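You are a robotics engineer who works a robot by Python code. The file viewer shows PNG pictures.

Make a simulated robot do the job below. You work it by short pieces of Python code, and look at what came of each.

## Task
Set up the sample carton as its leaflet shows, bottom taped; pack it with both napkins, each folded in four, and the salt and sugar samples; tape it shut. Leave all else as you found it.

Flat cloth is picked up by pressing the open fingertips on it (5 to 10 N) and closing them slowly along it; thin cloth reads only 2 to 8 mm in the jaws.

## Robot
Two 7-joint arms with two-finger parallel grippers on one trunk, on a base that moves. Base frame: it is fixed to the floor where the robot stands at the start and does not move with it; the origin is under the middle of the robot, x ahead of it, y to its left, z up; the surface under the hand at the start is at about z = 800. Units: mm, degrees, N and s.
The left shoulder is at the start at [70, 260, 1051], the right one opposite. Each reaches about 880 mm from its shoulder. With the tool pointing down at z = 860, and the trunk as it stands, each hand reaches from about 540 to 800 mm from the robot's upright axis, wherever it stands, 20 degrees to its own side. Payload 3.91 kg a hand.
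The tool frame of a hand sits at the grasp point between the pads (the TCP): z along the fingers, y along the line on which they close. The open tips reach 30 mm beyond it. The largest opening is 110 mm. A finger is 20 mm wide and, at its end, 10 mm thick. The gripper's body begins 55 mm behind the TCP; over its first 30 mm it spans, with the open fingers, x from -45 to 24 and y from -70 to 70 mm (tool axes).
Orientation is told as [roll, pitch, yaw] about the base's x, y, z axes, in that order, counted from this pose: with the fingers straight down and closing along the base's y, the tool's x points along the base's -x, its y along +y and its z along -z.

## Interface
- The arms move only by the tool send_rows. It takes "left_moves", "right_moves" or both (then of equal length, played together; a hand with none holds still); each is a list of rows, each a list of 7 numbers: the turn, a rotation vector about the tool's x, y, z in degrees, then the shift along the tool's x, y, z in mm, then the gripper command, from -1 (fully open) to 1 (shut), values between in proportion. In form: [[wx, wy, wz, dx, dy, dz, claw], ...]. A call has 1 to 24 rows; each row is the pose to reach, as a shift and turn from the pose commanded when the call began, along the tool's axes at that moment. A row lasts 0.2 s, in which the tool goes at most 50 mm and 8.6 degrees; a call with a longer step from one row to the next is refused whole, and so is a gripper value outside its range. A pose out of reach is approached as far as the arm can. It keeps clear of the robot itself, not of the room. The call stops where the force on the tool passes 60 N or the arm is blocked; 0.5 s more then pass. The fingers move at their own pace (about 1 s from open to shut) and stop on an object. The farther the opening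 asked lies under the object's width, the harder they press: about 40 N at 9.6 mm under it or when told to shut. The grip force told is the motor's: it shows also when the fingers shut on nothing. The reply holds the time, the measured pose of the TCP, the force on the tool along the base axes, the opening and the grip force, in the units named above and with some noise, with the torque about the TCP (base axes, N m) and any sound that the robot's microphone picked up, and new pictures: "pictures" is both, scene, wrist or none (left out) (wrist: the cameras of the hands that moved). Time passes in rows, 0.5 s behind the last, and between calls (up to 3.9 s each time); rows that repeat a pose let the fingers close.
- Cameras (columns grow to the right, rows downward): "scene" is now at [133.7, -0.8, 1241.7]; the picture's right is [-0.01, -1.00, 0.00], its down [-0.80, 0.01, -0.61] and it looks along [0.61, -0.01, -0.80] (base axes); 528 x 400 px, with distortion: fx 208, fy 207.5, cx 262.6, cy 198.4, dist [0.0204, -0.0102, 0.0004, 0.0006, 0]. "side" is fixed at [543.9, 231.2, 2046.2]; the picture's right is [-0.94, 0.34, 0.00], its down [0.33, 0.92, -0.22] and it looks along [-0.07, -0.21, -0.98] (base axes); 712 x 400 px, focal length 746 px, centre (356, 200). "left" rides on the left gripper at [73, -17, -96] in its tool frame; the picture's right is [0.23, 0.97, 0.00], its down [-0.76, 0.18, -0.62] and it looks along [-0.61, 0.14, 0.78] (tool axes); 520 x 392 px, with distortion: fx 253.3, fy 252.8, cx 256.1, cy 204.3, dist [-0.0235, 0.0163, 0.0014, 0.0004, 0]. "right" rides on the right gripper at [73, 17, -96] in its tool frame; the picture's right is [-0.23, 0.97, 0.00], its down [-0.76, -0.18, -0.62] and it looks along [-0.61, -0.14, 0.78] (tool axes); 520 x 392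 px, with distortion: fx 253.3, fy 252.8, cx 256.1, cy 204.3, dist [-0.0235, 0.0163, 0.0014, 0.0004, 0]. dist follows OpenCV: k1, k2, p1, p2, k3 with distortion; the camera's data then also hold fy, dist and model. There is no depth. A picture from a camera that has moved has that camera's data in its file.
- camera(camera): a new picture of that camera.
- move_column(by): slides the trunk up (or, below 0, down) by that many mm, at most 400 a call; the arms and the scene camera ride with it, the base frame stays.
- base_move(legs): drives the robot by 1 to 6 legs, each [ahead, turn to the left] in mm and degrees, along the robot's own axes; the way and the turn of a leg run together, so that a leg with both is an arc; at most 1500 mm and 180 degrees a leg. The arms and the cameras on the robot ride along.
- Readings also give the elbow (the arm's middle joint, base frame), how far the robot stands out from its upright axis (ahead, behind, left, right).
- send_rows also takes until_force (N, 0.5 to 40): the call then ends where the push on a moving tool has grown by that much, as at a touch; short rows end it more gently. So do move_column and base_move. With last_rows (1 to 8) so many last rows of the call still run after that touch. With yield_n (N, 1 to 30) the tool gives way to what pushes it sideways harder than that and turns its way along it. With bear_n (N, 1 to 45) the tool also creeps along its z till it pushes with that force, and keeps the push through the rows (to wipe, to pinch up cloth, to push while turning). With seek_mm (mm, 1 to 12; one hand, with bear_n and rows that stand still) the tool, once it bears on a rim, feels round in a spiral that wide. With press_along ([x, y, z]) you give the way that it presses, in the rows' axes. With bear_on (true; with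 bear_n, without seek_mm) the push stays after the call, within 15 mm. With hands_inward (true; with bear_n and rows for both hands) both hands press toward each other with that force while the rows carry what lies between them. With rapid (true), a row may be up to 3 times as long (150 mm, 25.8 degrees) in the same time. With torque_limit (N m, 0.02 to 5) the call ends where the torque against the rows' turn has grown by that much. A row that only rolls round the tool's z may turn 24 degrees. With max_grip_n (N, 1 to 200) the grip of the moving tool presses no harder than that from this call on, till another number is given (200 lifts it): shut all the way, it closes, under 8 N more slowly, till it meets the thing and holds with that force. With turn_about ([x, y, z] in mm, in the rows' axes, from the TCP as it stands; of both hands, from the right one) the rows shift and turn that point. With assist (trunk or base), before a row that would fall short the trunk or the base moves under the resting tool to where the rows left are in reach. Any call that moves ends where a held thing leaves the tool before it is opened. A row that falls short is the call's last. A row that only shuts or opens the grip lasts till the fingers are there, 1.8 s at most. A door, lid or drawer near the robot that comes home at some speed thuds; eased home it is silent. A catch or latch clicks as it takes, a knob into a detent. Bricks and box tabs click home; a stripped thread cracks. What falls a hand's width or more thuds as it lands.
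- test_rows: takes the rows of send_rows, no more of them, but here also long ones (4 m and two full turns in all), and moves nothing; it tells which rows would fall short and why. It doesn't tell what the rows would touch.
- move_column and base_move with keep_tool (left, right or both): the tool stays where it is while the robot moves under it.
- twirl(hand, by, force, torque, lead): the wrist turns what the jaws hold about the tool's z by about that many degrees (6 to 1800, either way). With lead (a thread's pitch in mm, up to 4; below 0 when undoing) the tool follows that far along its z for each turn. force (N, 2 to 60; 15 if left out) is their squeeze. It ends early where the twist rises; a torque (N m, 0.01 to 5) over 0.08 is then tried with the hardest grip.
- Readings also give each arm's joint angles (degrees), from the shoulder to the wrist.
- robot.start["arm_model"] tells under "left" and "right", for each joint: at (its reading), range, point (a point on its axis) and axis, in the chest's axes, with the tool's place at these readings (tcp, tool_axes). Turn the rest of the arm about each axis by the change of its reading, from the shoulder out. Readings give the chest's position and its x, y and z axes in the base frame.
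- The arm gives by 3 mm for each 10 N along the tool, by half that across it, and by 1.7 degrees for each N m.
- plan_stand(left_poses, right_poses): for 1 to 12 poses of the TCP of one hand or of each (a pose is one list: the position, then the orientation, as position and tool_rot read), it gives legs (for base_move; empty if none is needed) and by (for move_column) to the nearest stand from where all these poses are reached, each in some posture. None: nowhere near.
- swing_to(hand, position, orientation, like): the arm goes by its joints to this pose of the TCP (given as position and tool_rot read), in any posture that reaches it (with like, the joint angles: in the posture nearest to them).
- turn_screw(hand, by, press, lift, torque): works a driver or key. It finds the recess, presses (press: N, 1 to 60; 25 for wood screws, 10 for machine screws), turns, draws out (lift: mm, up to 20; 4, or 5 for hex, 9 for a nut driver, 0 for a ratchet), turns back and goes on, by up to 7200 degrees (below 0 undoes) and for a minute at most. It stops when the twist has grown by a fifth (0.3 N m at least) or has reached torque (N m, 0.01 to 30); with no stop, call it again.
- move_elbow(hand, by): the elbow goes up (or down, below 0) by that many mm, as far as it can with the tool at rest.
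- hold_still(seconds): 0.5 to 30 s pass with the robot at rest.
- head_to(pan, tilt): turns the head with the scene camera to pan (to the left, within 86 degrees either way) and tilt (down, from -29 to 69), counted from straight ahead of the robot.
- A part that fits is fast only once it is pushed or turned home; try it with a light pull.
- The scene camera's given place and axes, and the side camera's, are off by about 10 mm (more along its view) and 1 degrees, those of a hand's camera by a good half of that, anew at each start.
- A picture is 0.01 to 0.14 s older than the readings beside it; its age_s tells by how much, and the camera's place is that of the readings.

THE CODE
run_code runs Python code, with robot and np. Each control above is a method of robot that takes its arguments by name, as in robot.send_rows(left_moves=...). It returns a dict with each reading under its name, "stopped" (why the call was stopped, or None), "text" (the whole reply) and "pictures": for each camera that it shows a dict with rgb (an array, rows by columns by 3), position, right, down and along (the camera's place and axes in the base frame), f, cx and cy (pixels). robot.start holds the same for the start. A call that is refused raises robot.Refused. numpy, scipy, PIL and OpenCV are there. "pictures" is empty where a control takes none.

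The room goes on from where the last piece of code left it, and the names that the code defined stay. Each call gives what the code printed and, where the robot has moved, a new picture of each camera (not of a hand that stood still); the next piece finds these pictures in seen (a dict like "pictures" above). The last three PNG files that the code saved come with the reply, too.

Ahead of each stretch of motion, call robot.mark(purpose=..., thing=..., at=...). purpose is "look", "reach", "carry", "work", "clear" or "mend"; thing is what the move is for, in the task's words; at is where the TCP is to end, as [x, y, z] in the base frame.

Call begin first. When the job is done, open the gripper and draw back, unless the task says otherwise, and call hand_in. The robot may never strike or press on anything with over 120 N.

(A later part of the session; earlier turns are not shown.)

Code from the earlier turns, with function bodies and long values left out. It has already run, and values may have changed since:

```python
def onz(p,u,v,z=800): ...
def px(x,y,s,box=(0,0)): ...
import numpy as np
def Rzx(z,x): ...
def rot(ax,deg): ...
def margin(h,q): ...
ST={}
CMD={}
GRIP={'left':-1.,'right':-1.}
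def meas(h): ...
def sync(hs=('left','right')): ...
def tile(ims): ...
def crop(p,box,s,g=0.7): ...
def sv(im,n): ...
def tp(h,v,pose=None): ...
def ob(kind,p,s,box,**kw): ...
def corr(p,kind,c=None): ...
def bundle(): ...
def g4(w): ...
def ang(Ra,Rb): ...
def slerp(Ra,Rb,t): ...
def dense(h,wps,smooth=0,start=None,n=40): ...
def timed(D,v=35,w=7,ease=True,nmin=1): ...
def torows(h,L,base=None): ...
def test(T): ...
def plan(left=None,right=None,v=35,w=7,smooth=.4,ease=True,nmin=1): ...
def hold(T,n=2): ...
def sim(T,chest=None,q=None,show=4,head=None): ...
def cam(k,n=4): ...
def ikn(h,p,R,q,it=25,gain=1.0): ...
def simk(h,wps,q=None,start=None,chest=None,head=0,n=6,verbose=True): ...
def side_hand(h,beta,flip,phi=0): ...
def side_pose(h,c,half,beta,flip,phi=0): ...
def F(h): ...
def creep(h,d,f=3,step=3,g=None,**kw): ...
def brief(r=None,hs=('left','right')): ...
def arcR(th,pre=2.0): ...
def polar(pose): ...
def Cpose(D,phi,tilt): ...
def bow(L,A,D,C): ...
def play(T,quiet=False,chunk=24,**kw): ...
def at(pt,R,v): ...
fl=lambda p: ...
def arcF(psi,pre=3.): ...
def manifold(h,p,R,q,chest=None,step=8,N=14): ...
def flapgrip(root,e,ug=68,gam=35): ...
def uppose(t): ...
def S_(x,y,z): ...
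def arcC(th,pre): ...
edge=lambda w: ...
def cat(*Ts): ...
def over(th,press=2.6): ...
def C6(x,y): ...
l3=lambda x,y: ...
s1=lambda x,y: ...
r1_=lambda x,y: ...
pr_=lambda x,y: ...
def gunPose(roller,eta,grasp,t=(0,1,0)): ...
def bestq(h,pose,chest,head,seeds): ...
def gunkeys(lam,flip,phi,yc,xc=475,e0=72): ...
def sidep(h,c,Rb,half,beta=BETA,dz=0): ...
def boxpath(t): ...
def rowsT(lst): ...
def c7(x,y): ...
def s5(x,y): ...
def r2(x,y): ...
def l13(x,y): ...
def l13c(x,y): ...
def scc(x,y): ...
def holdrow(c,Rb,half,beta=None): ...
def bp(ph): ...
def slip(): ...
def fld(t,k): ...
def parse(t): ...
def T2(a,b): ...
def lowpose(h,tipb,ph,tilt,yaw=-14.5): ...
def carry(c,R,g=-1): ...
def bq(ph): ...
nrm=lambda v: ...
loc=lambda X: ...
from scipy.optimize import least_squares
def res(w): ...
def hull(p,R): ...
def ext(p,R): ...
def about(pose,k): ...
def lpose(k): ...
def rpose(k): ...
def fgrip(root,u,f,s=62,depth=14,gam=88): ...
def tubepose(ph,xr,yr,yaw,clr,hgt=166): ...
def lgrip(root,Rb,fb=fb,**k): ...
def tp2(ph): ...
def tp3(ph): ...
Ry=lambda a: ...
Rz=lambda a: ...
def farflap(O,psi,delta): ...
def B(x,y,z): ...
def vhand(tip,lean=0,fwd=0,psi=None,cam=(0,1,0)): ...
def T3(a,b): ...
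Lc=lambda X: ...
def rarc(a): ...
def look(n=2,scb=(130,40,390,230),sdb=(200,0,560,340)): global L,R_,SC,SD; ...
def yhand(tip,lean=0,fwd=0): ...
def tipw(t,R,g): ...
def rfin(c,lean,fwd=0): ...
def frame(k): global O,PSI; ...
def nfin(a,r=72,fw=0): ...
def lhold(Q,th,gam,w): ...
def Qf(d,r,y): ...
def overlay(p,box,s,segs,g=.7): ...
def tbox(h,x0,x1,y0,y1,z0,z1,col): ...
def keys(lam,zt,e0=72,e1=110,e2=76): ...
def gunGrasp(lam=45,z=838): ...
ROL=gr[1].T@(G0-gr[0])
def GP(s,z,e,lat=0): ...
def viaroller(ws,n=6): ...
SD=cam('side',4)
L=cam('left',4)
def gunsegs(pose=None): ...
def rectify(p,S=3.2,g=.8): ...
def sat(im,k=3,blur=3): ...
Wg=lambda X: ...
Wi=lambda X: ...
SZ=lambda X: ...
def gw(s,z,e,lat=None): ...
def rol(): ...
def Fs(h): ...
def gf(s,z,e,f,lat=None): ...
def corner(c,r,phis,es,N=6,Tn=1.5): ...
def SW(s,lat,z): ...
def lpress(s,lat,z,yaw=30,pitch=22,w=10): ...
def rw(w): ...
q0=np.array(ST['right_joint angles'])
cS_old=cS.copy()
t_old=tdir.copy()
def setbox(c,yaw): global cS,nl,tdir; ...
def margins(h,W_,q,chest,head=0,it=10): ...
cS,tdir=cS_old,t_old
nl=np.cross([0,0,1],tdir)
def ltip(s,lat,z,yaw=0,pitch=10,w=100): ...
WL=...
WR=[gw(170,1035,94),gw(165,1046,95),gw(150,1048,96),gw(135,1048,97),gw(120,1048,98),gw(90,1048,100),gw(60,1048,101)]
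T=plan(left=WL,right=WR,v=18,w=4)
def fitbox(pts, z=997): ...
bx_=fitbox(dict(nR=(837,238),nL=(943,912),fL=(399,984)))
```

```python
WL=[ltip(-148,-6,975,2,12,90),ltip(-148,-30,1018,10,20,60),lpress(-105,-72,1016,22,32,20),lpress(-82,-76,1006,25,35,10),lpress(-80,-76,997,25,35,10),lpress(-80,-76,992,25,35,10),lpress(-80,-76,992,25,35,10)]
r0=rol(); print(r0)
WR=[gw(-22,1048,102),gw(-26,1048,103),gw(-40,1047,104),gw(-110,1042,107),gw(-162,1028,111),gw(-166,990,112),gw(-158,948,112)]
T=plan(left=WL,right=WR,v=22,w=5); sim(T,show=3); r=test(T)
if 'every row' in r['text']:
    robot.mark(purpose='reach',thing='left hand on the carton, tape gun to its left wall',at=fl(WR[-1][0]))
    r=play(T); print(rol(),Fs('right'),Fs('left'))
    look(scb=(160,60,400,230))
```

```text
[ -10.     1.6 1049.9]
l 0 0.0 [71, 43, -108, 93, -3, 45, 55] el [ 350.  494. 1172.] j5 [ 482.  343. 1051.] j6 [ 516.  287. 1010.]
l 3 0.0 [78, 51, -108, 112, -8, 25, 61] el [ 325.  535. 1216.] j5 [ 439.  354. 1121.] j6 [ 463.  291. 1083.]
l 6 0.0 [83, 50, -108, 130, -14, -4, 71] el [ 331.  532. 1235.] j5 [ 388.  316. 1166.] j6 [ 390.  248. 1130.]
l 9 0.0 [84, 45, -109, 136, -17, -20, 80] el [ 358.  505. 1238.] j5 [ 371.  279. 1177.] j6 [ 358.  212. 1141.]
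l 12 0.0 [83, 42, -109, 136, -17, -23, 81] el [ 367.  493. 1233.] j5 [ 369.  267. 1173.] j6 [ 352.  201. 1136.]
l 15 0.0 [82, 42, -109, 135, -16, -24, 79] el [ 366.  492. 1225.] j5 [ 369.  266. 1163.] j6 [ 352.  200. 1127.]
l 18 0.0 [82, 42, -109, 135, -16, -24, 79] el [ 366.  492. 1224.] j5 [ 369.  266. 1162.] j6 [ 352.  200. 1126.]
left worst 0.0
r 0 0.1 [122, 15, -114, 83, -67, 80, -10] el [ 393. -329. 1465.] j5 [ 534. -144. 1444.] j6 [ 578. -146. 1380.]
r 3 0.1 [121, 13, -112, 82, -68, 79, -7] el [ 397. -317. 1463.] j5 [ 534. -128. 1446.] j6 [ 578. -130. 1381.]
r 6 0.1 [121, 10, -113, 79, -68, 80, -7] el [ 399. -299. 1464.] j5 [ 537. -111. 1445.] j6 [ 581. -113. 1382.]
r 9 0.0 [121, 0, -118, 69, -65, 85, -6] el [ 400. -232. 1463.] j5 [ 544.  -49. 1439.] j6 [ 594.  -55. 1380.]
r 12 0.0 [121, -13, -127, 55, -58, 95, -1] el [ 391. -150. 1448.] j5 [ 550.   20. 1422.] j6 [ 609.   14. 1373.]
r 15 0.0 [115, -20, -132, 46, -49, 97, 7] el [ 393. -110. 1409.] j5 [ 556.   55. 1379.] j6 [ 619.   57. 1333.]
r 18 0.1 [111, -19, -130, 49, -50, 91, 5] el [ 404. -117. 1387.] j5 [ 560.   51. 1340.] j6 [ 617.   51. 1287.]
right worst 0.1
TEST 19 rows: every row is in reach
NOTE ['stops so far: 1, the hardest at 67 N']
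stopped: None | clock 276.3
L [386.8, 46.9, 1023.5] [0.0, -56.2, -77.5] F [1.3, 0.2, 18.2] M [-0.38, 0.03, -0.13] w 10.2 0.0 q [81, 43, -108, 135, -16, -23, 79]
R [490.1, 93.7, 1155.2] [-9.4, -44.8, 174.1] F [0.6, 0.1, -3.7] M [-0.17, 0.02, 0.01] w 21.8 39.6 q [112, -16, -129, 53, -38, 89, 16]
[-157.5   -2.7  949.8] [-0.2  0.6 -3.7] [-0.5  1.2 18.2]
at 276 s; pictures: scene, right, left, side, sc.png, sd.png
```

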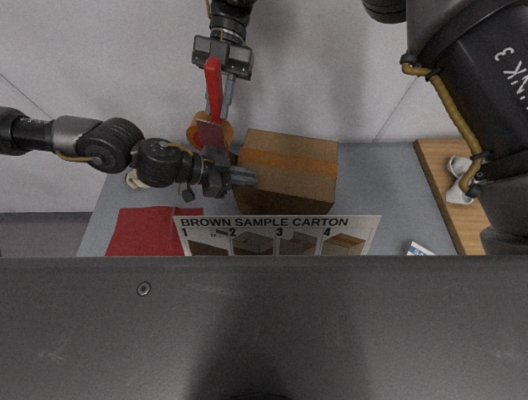

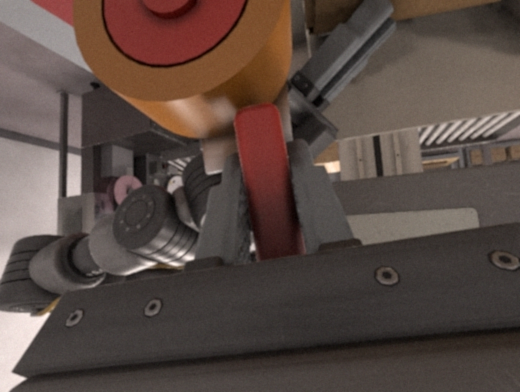

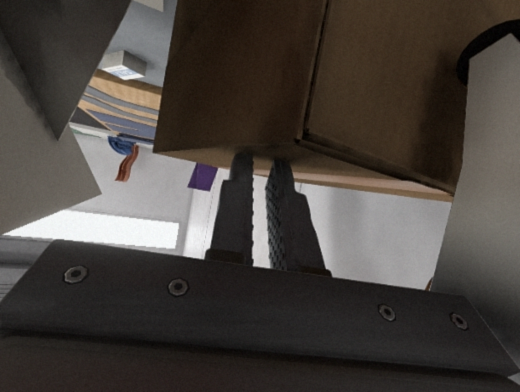

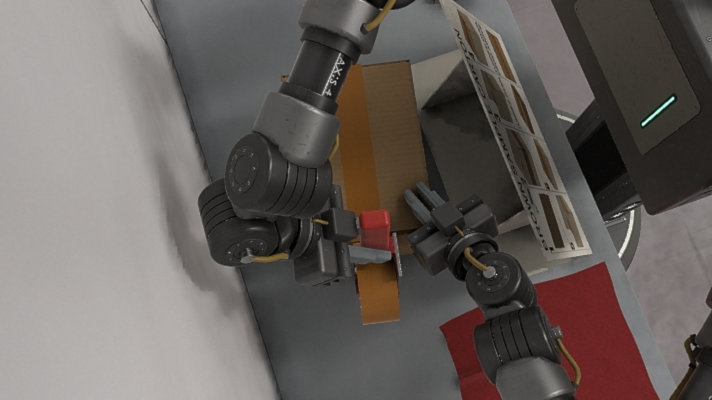

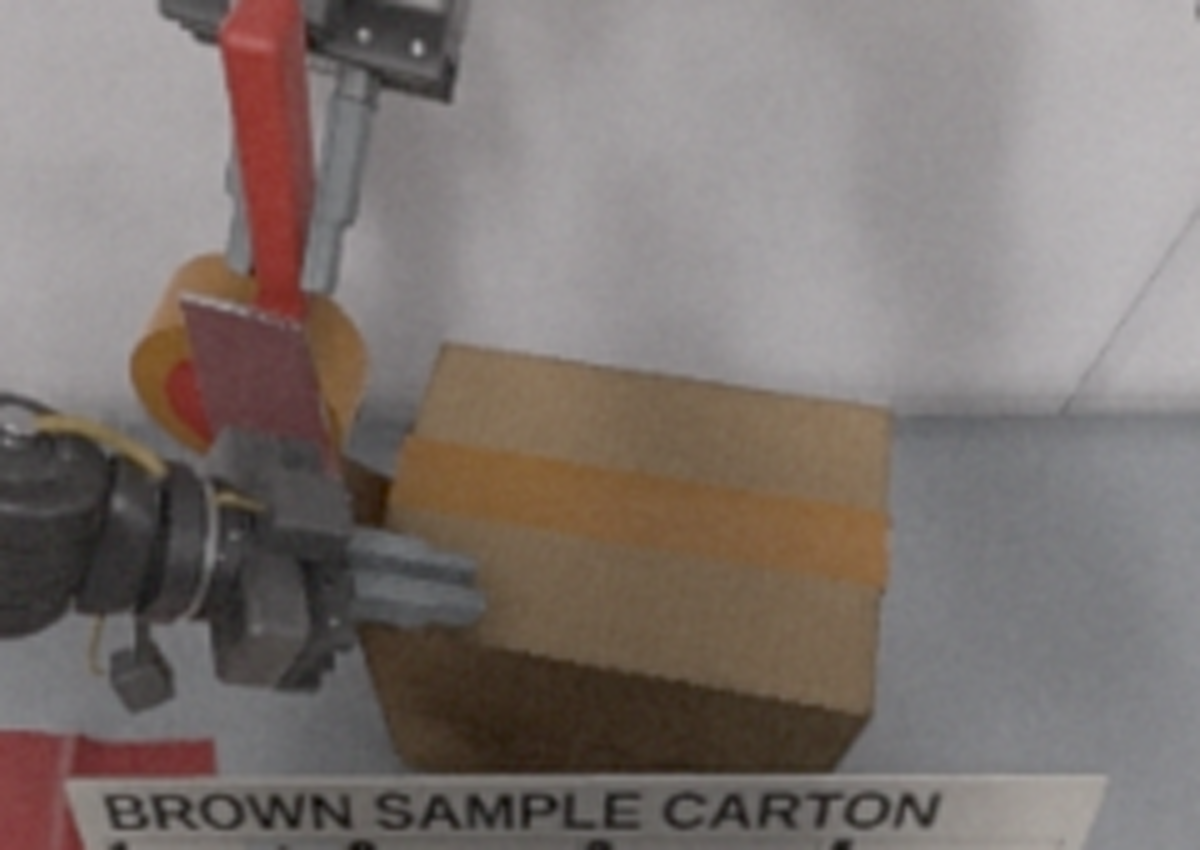

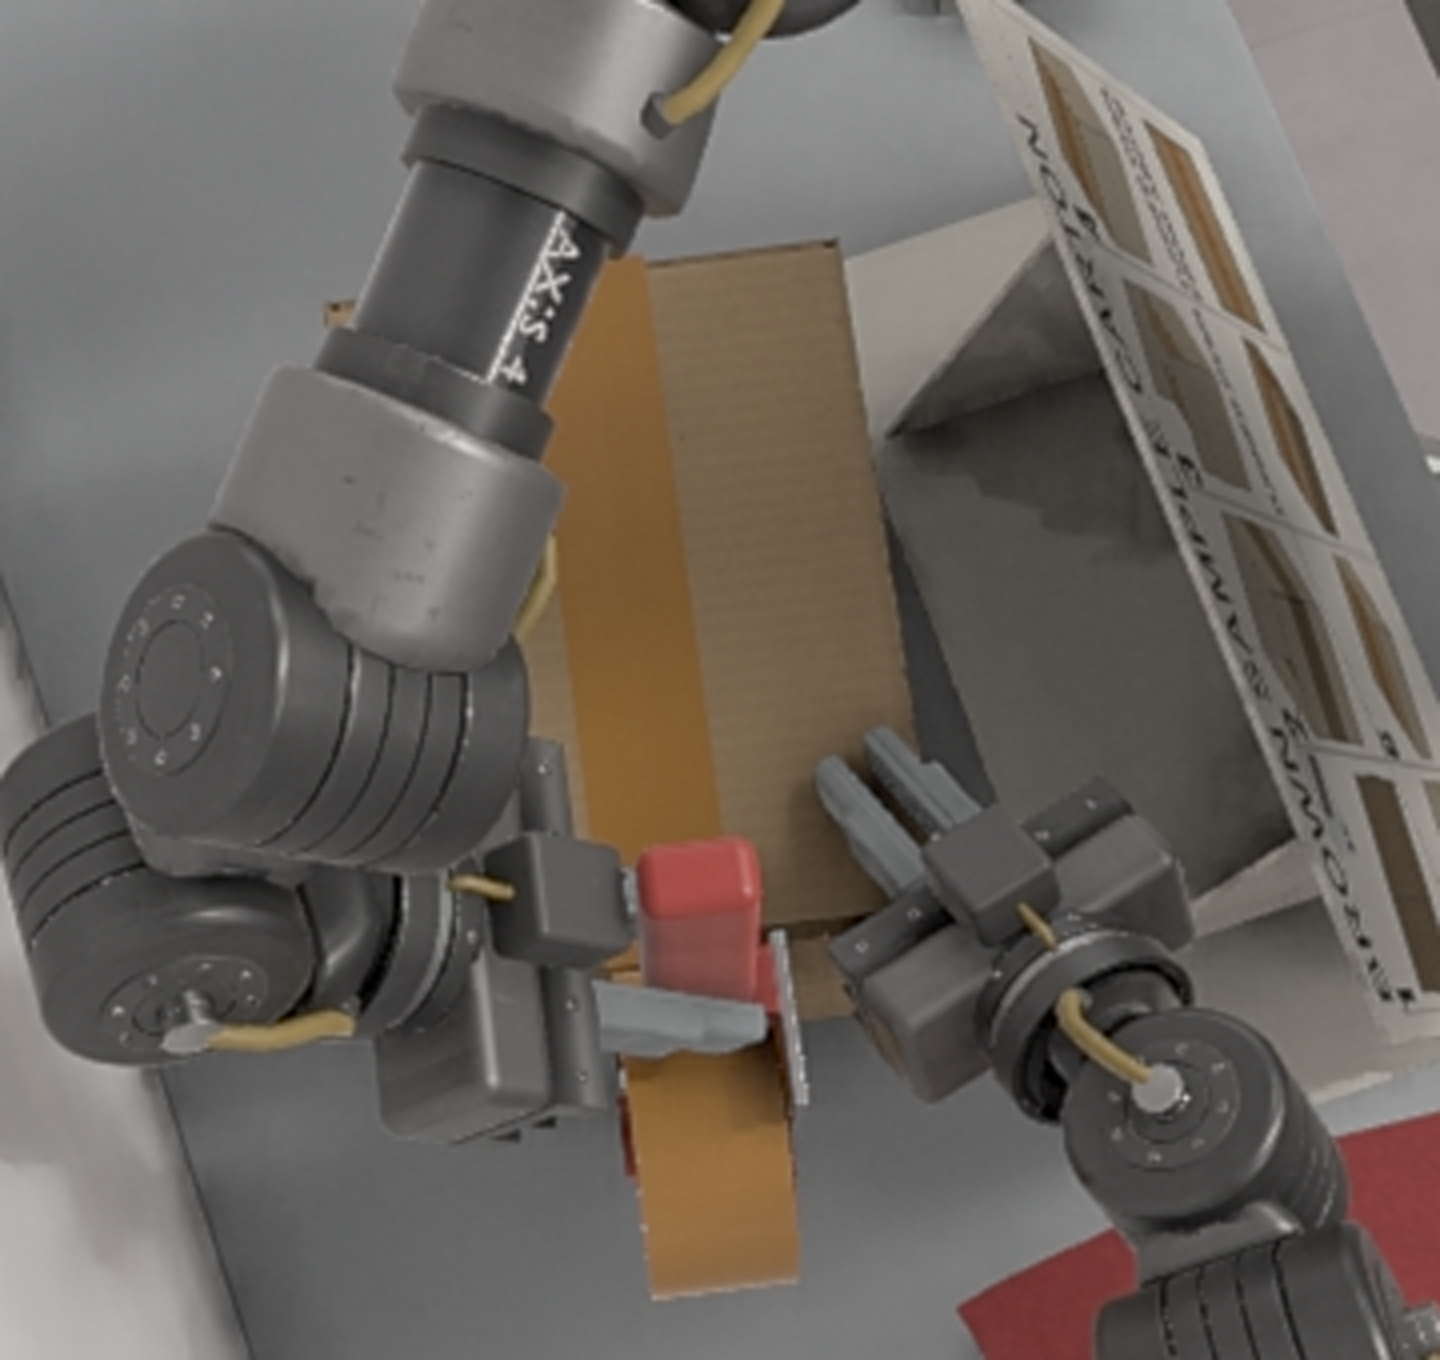

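```python
robot.mark(purpose='work',thing='tape up the carton\'s left wall',at=fl(gw(-138.5,990,112)[0]))
T=plan(right=[gw(-138.5,947,112)],v=5,w=2)
r=play(T); print(rol(),Fs('right'),Fs('left'))
f=Fs('right')[0]
if -6.5<f<-2:
    ds=float(np.clip((4.0+f)*1.2,-3,3)); SWALL=-138.5+ds
    T=plan(right=[gw(SWALL,952,112),gw(SWALL,988,112)],v=6,w=2)
    r=play(T); print(rol(),Fs('right'),Fs('left'))
look(scb=(160,60,400,230)); sv(crop(L,(260,0,520,260),4),'l.png')
```

```text
NOTE ['stops so far: 1, the hardest at 67 N']
stopped: None | clock 277.9
R [486.9, 77.1, 1155.0] [-12.4, -44.6, 176.3] F [1.4, 5.1, -4.2] M [0.9, -0.12, 0.04] w 21.8 40.0 q [112, -11, -126, 59, -40, 84, 15]
[-148.3   -2.6  949.5] [-5.3  0.3 -4.2] [-0.3  1.1 18.2]
NOTE ['heard: rip, rip', 'stops so far: 1, the hardest at 67 N']
stopped: None | clock 280.0
R [487.0, 77.9, 1195.9] [-12.0, -44.5, 176.1] F [1.6, 4.4, -4.2] M [0.8, -0.18, 0.01] w 21.8 40.0 q [116, -11, -126, 58, -40, 89, 16]
[-148.1   -2.2  990.4] [-4.6  0.6 -4.2] [-0.5  1.1 18.1]
at 280 s; pictures: scene, right, side, sc.png, sd.png, l.png
```

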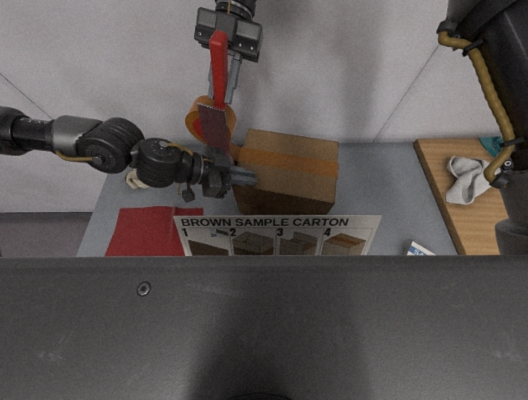

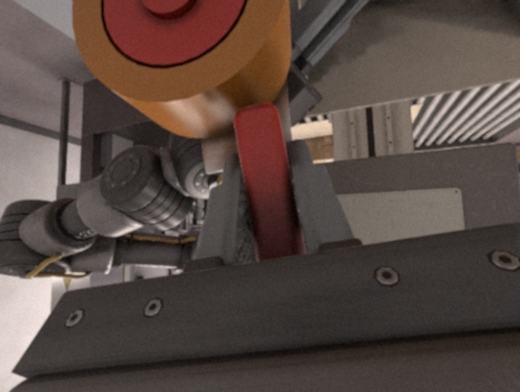

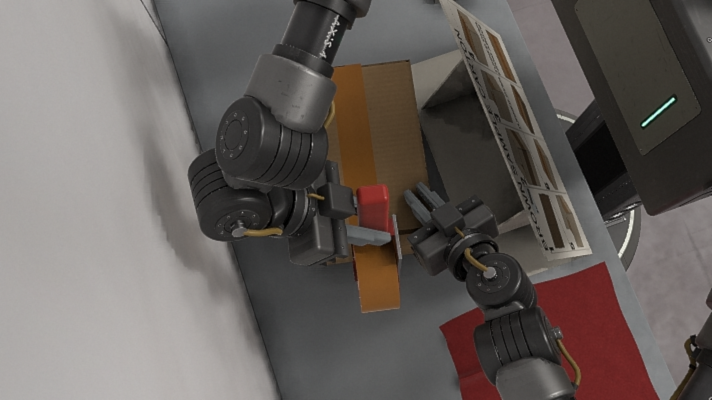

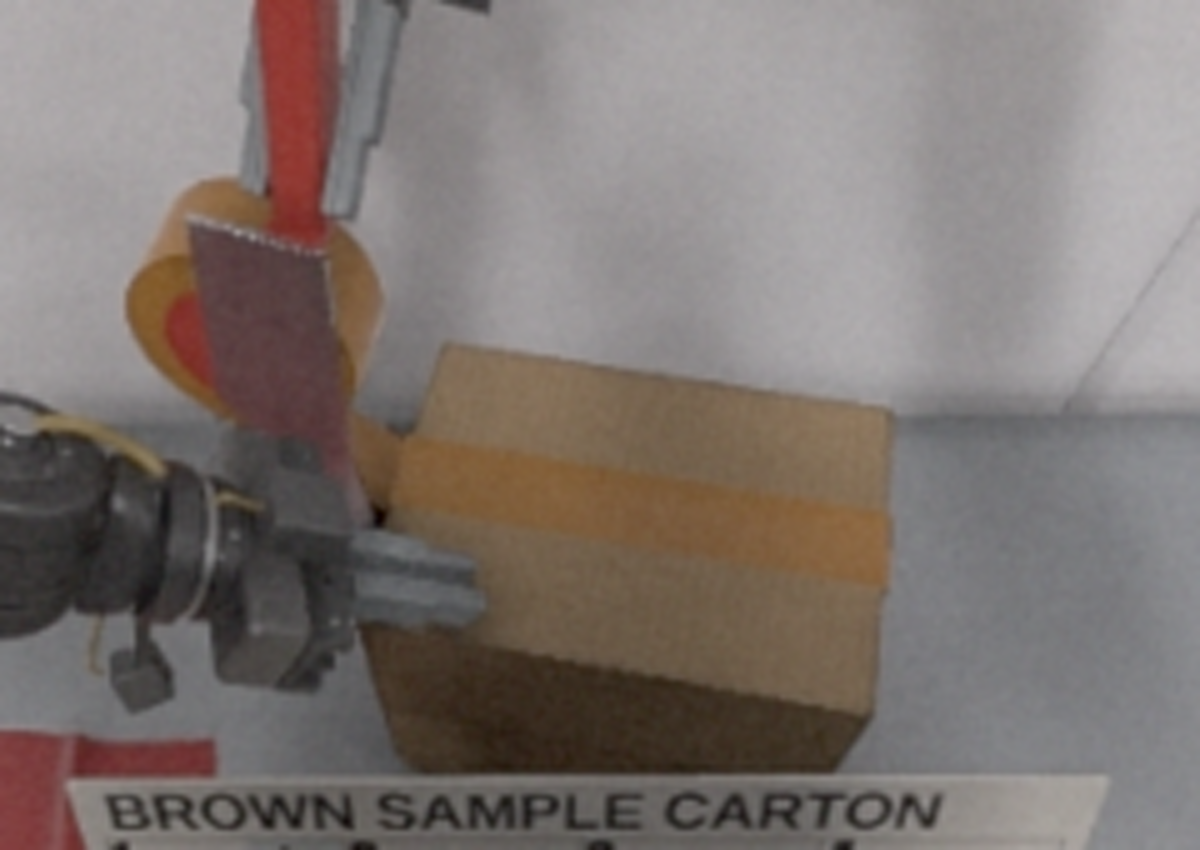

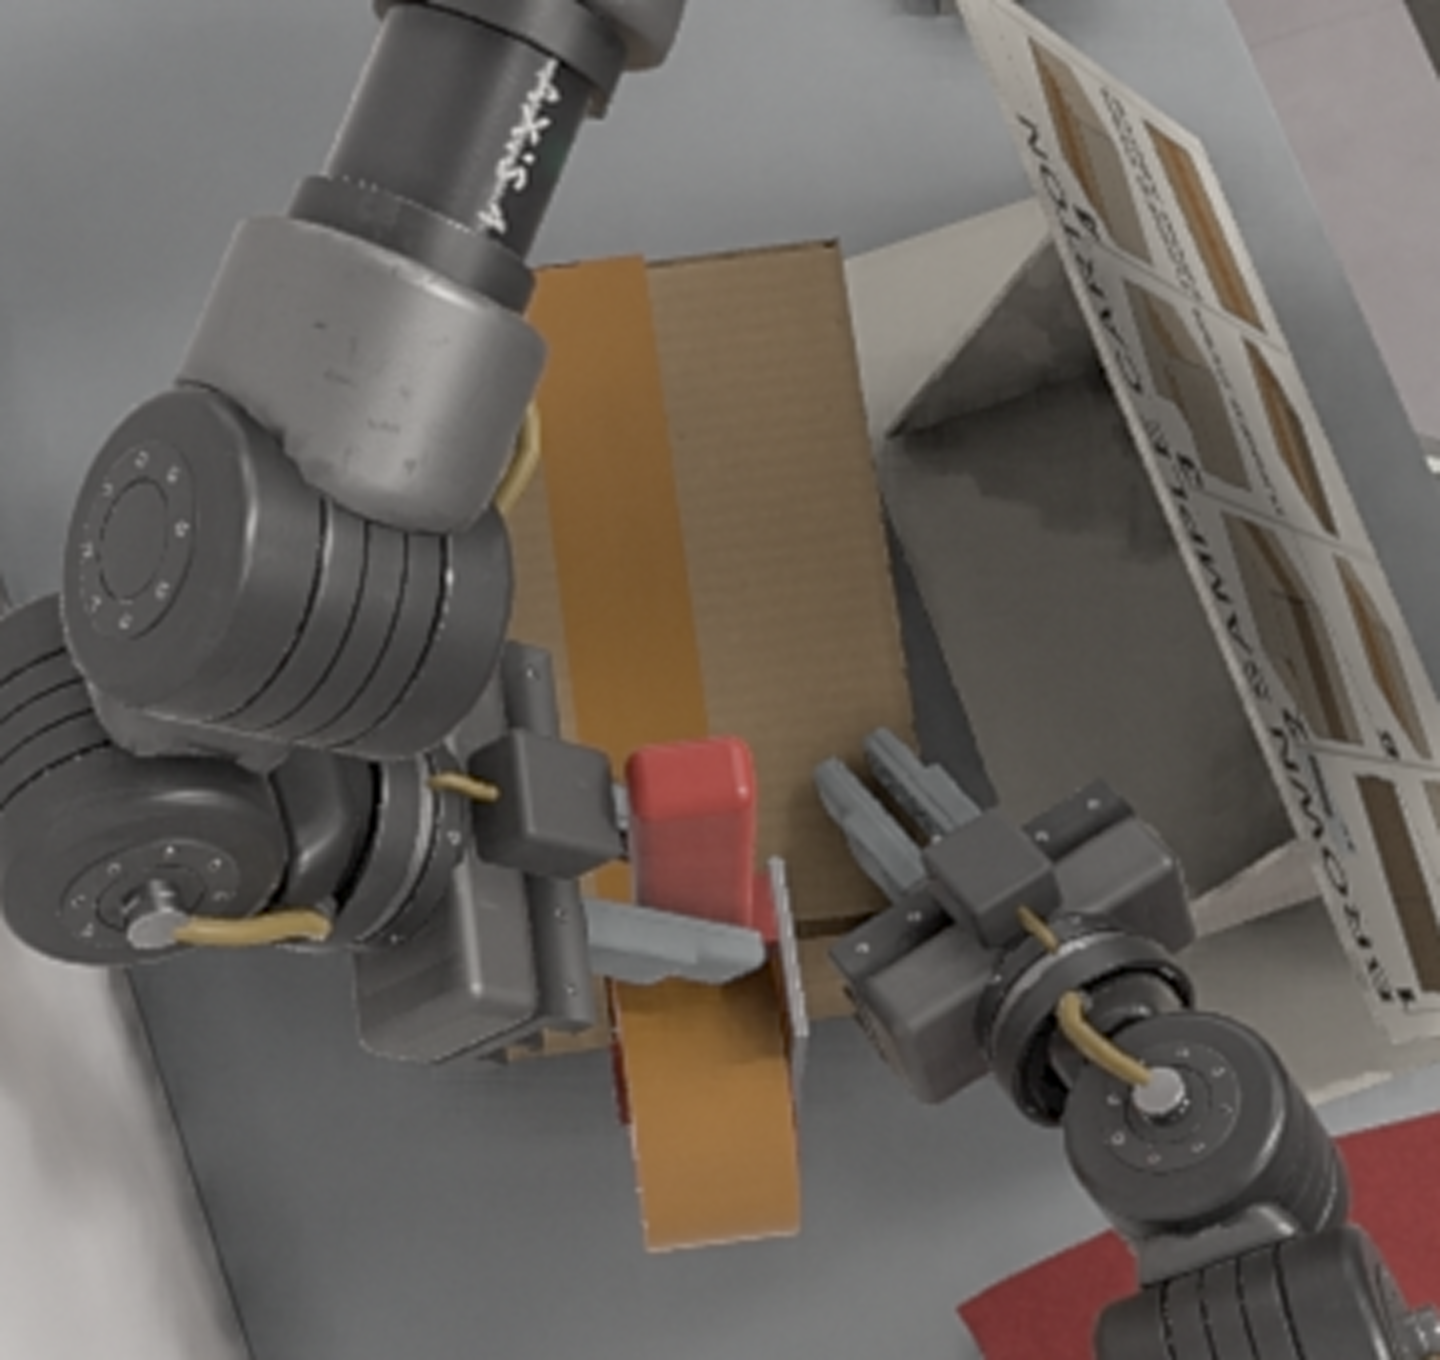

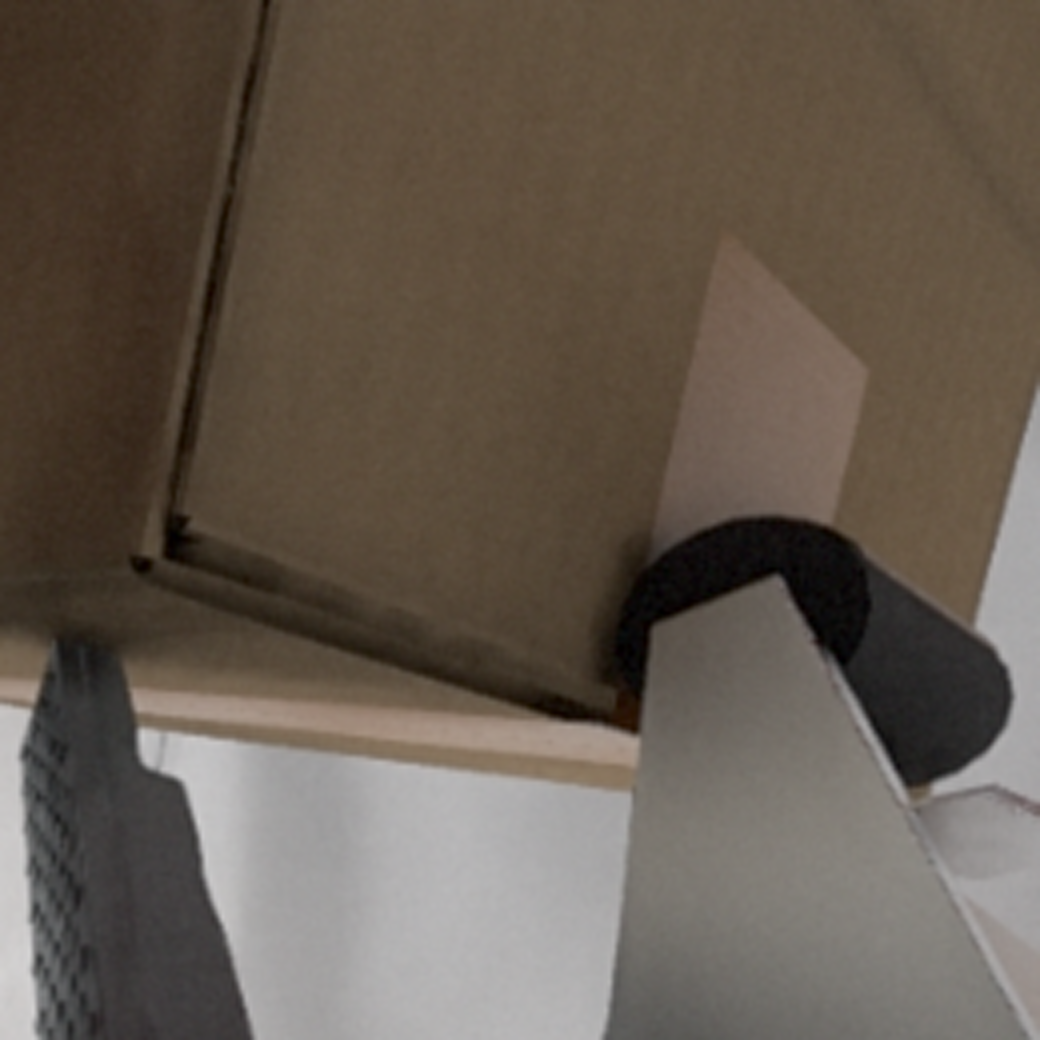

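```python
def gf(s,z,e,f,lat=None,cn=1.25,off=(-.5,1.8)):
    a=np.radians(e-21); h=np.array([np.cos(a),np.sin(a)]); n=np.array([-h[1],h[0]]); f=np.array(f,float)
    d=np.array(off)+.26*(f@h)*h+cn*(f@n)*n
    return gw(s-d[0],z-d[1],e,lat)
def corner(c,r,phis,es,Ns,Tn=1.,cn=1.25):
    out=[]
    for ph,e,N in zip(phis,es,Ns):
        n=np.array([np.cos(np.radians(ph)),np.sin(np.radians(ph))]); t=np.array([n[1],-n[0]])
        out.append(gf(*(np.array(c)+r*n),e,N*n-Tn*t,cn=cn))
    return out
robot.mark(purpose='work',thing='tape along the carton\'s bottom seam',at=fl(gw(122,1007,72)[0]))
Ta=plan(right=corner((-130.5,997.5),17,[180,157,135,112,90],[112,111,110,109,108],[4,4,4.5,5.5,7],cn=1.9),v=6,w=2,smooth=.2,ease=False)
sv_=CMD['right']; CMD['right']=Ta['right'][-1][:2]
Tb=plan(right=[gw(-100,1010,105),gw(-50,1010,103),gw(0,1010,100),gw(50,1009.3,92),gw(90,1008.3,81),gw(124,1007.5,72)],v=16,w=3)
CMD['right']=sv_
T=cat(Ta,Tb); print(len(Ta['right']),len(Tb['right']))
r=play(Ta); print(rol(),Fs('right'),Fs('left'))
if 0<Fs('right')[2]+4<14:
    r=play(Tb); print(rol(),Fs('right'),Fs('left'))
look(scb=(190,60,430,230))
```

```text
7 26
NOTE ['heard: rip', 'stops so far: 1, the hardest at 67 N']
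stopped: None | clock 281.8
R [480.1, 49.3, 1219.2] [-15.0, -44.0, 177.8] F [0.6, 0.2, -0.8] M [-0.12, 0.0, 0.01] w 21.8 40.2 q [119, -5, -122, 66, -42, 86, 15]
[-126.6   -2.2 1013.8] [-0.3  0.5 -0.8] [-0.3  1.2 18.1]
NOTE ['heard: rip, rip', 'stops so far: 1, the hardest at 67 N']
NOTE ['heard: rip, rip', 'stops so far: 1, the hardest at 67 N']
stopped: None | clock 287.7
R [399.4, -312.5, 1172.5] [-57.8, -28.3, -155.9] F [0.2, -0.8, 5.5] M [0.69, -0.11, 0.08] w 21.8 39.7 q [120, 53, -128, 99, -67, 77, -50]
[ 120.9   -3.7 1014.3] [0.7 0.4 5.5] [-0.2  1.6 17.4]
at 288 s; pictures: scene, right, side, sc.png, sd.png
```

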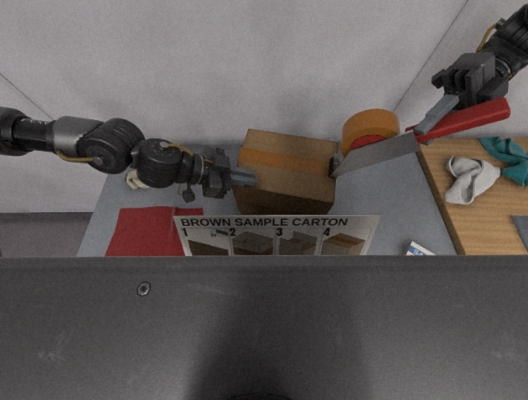

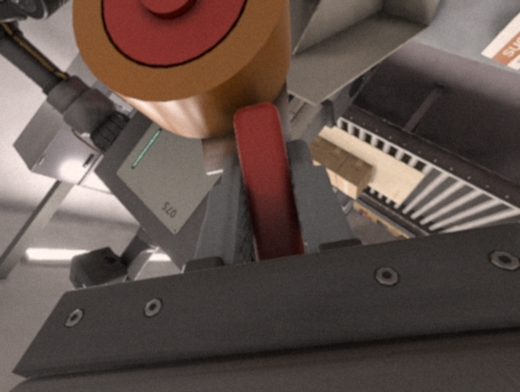

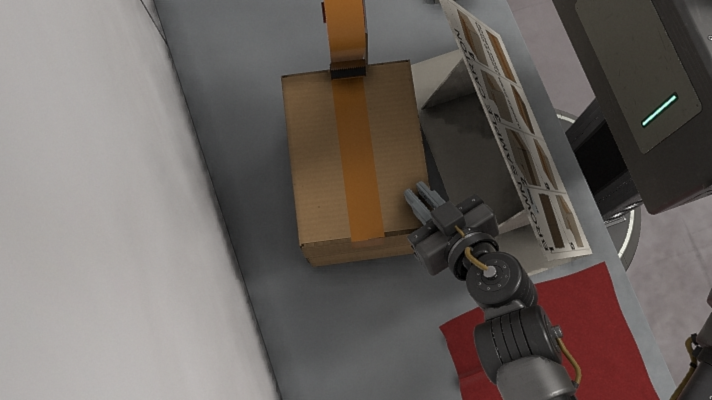

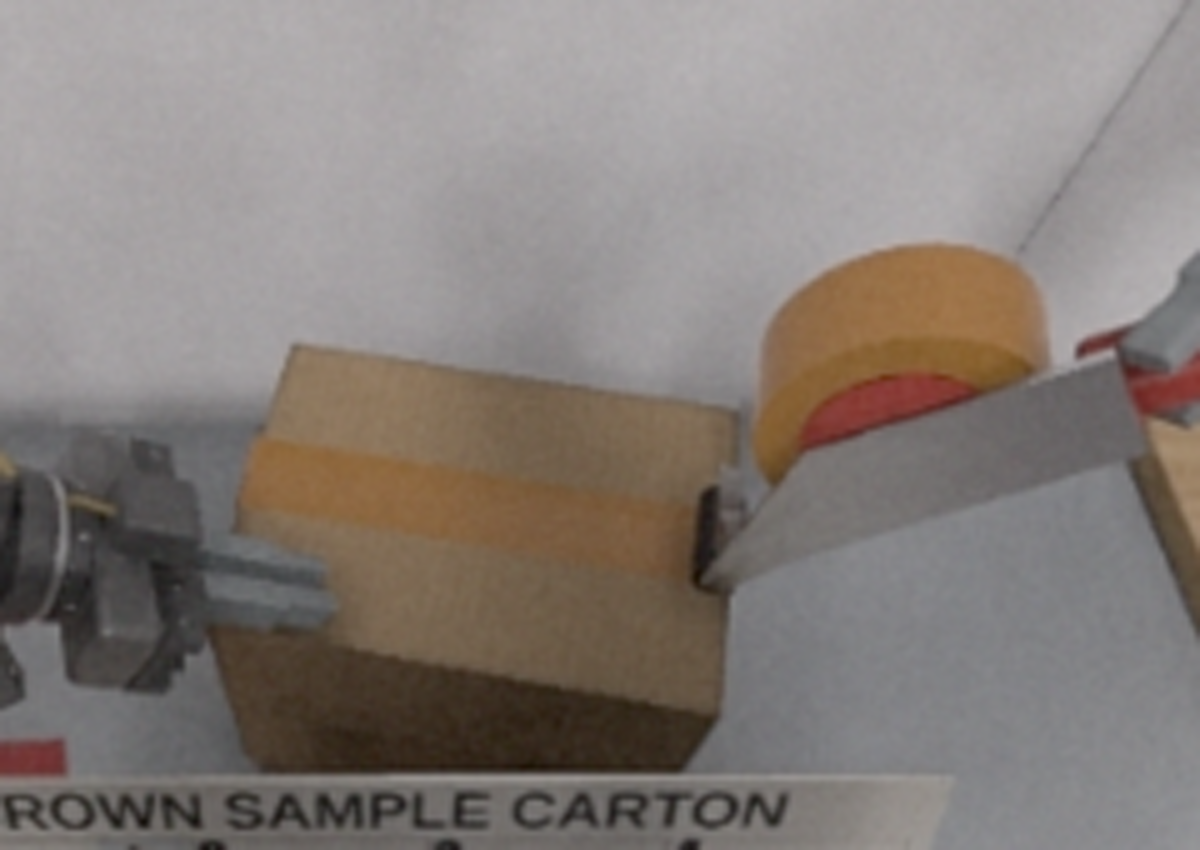

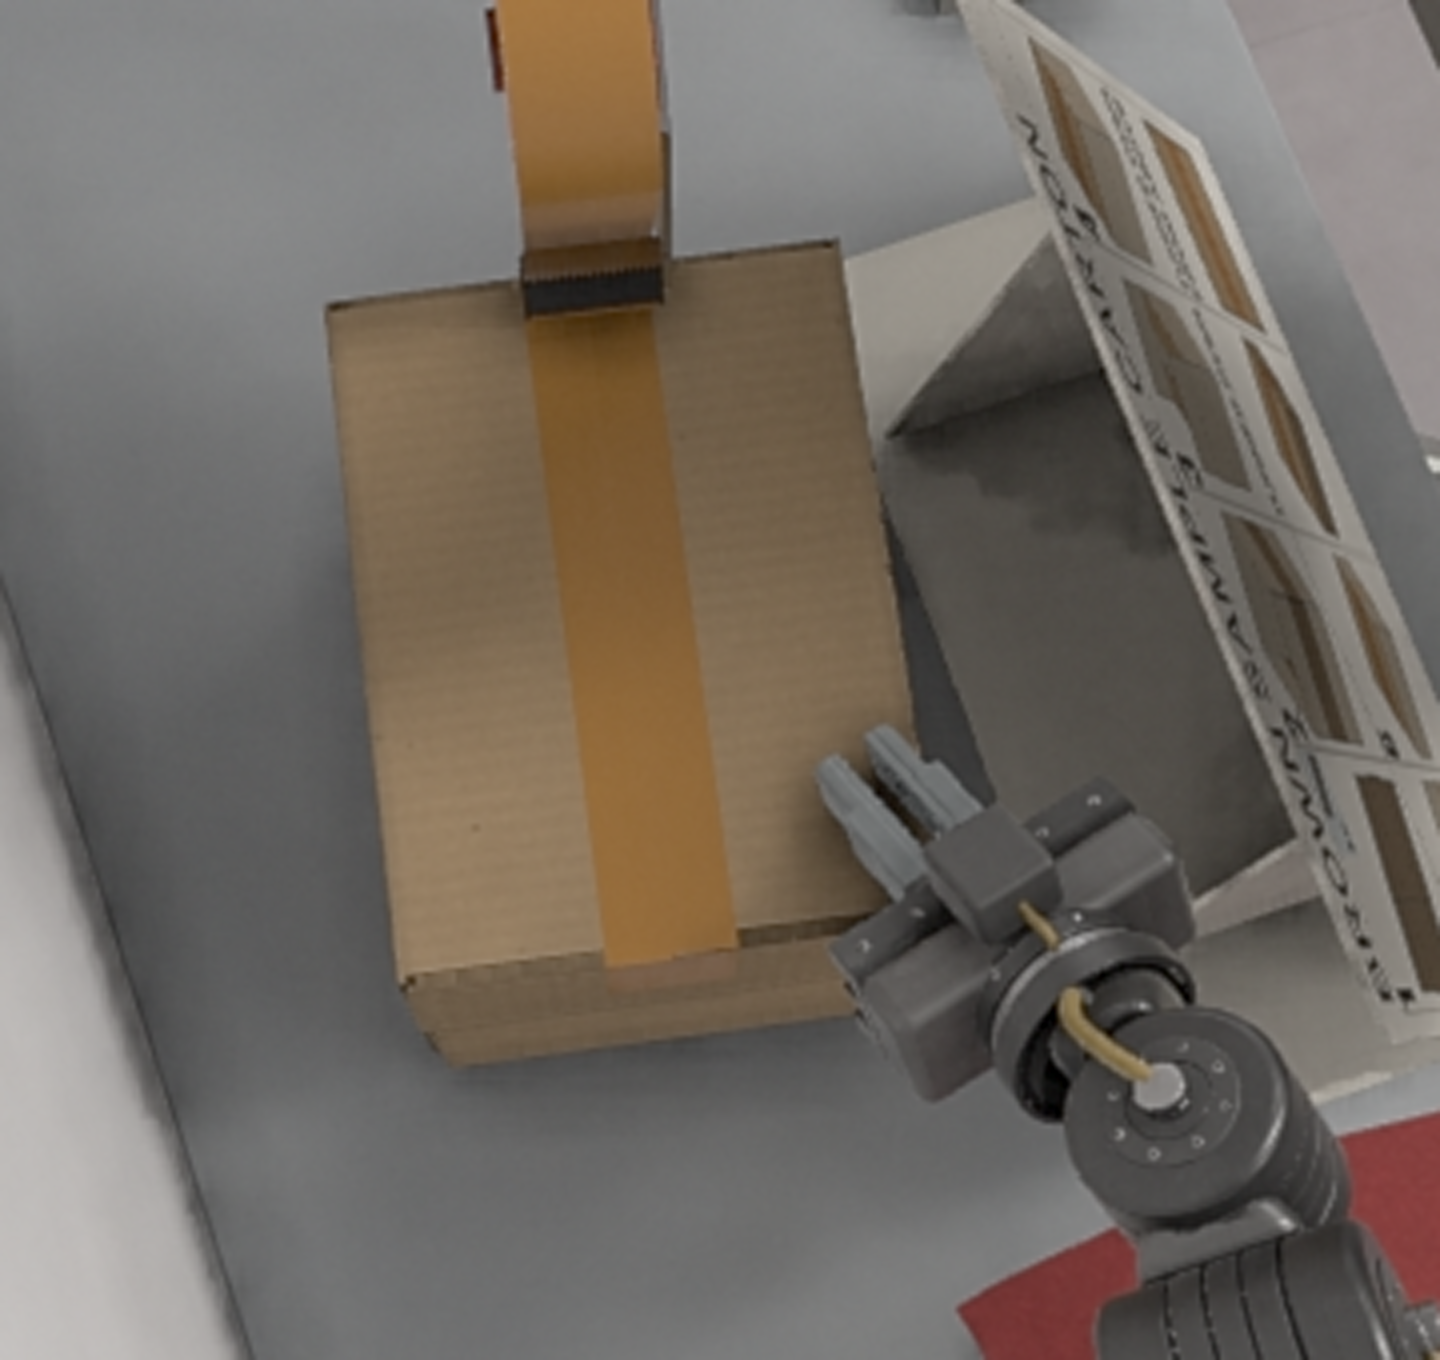

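```python
robot.mark(purpose='work',thing='tape down the right wall, then cut with the gun\'s blade',at=fl(gw(146.5,935,86)[0]))
W_=corner((130.5,997.5),17,[90,67,45,22,0],[70,68,67,66,66],[6,5,4,4,4])+[gf(147.5,975,66,(4,1)),gf(147.5,936,66,(4,1))]
T=plan(right=W_,v=6,w=2,smooth=.2); print(len(T['right']),SZ(W_[-1][0]+W_[-1][1]@ROL))
r=play(T); print(rol(),Fs('right'),Fs('left'))
if 1.5<Fs('right')[0]<8:
    s_=SZ(W_[-1][0]+W_[-1][1]@ROL)[0]
    T=plan(right=viaroller([rw(gw(s_+1.5,935,87))]),v=15,w=4)
    r=play(T); print(rol(),Fs('right'),Fs('left'))
look(scb=(190,60,430,230))
```

```text
20 [145.5  -2.5 935.4]
NOTE ['heard: rip', 'stops so far: 1, the hardest at 67 N']
OFF right 8.3 5.9
stopped: None | clock 292.0
R [390.0, -351.3, 1090.4] [-66.9, -22.3, -151.6] F [-2.4, -11.3, 16.7] M [2.44, -0.16, 0.31] w 28.5 39.9 q [111, 53, -137, 92, -65, 80, -71]
[135.   -6.8 958. ] [11.6  0.1 16.7] [ 0.   1.3 15.8]
at 292 s; pictures: scene, right, side, sc.png, sd.png
```

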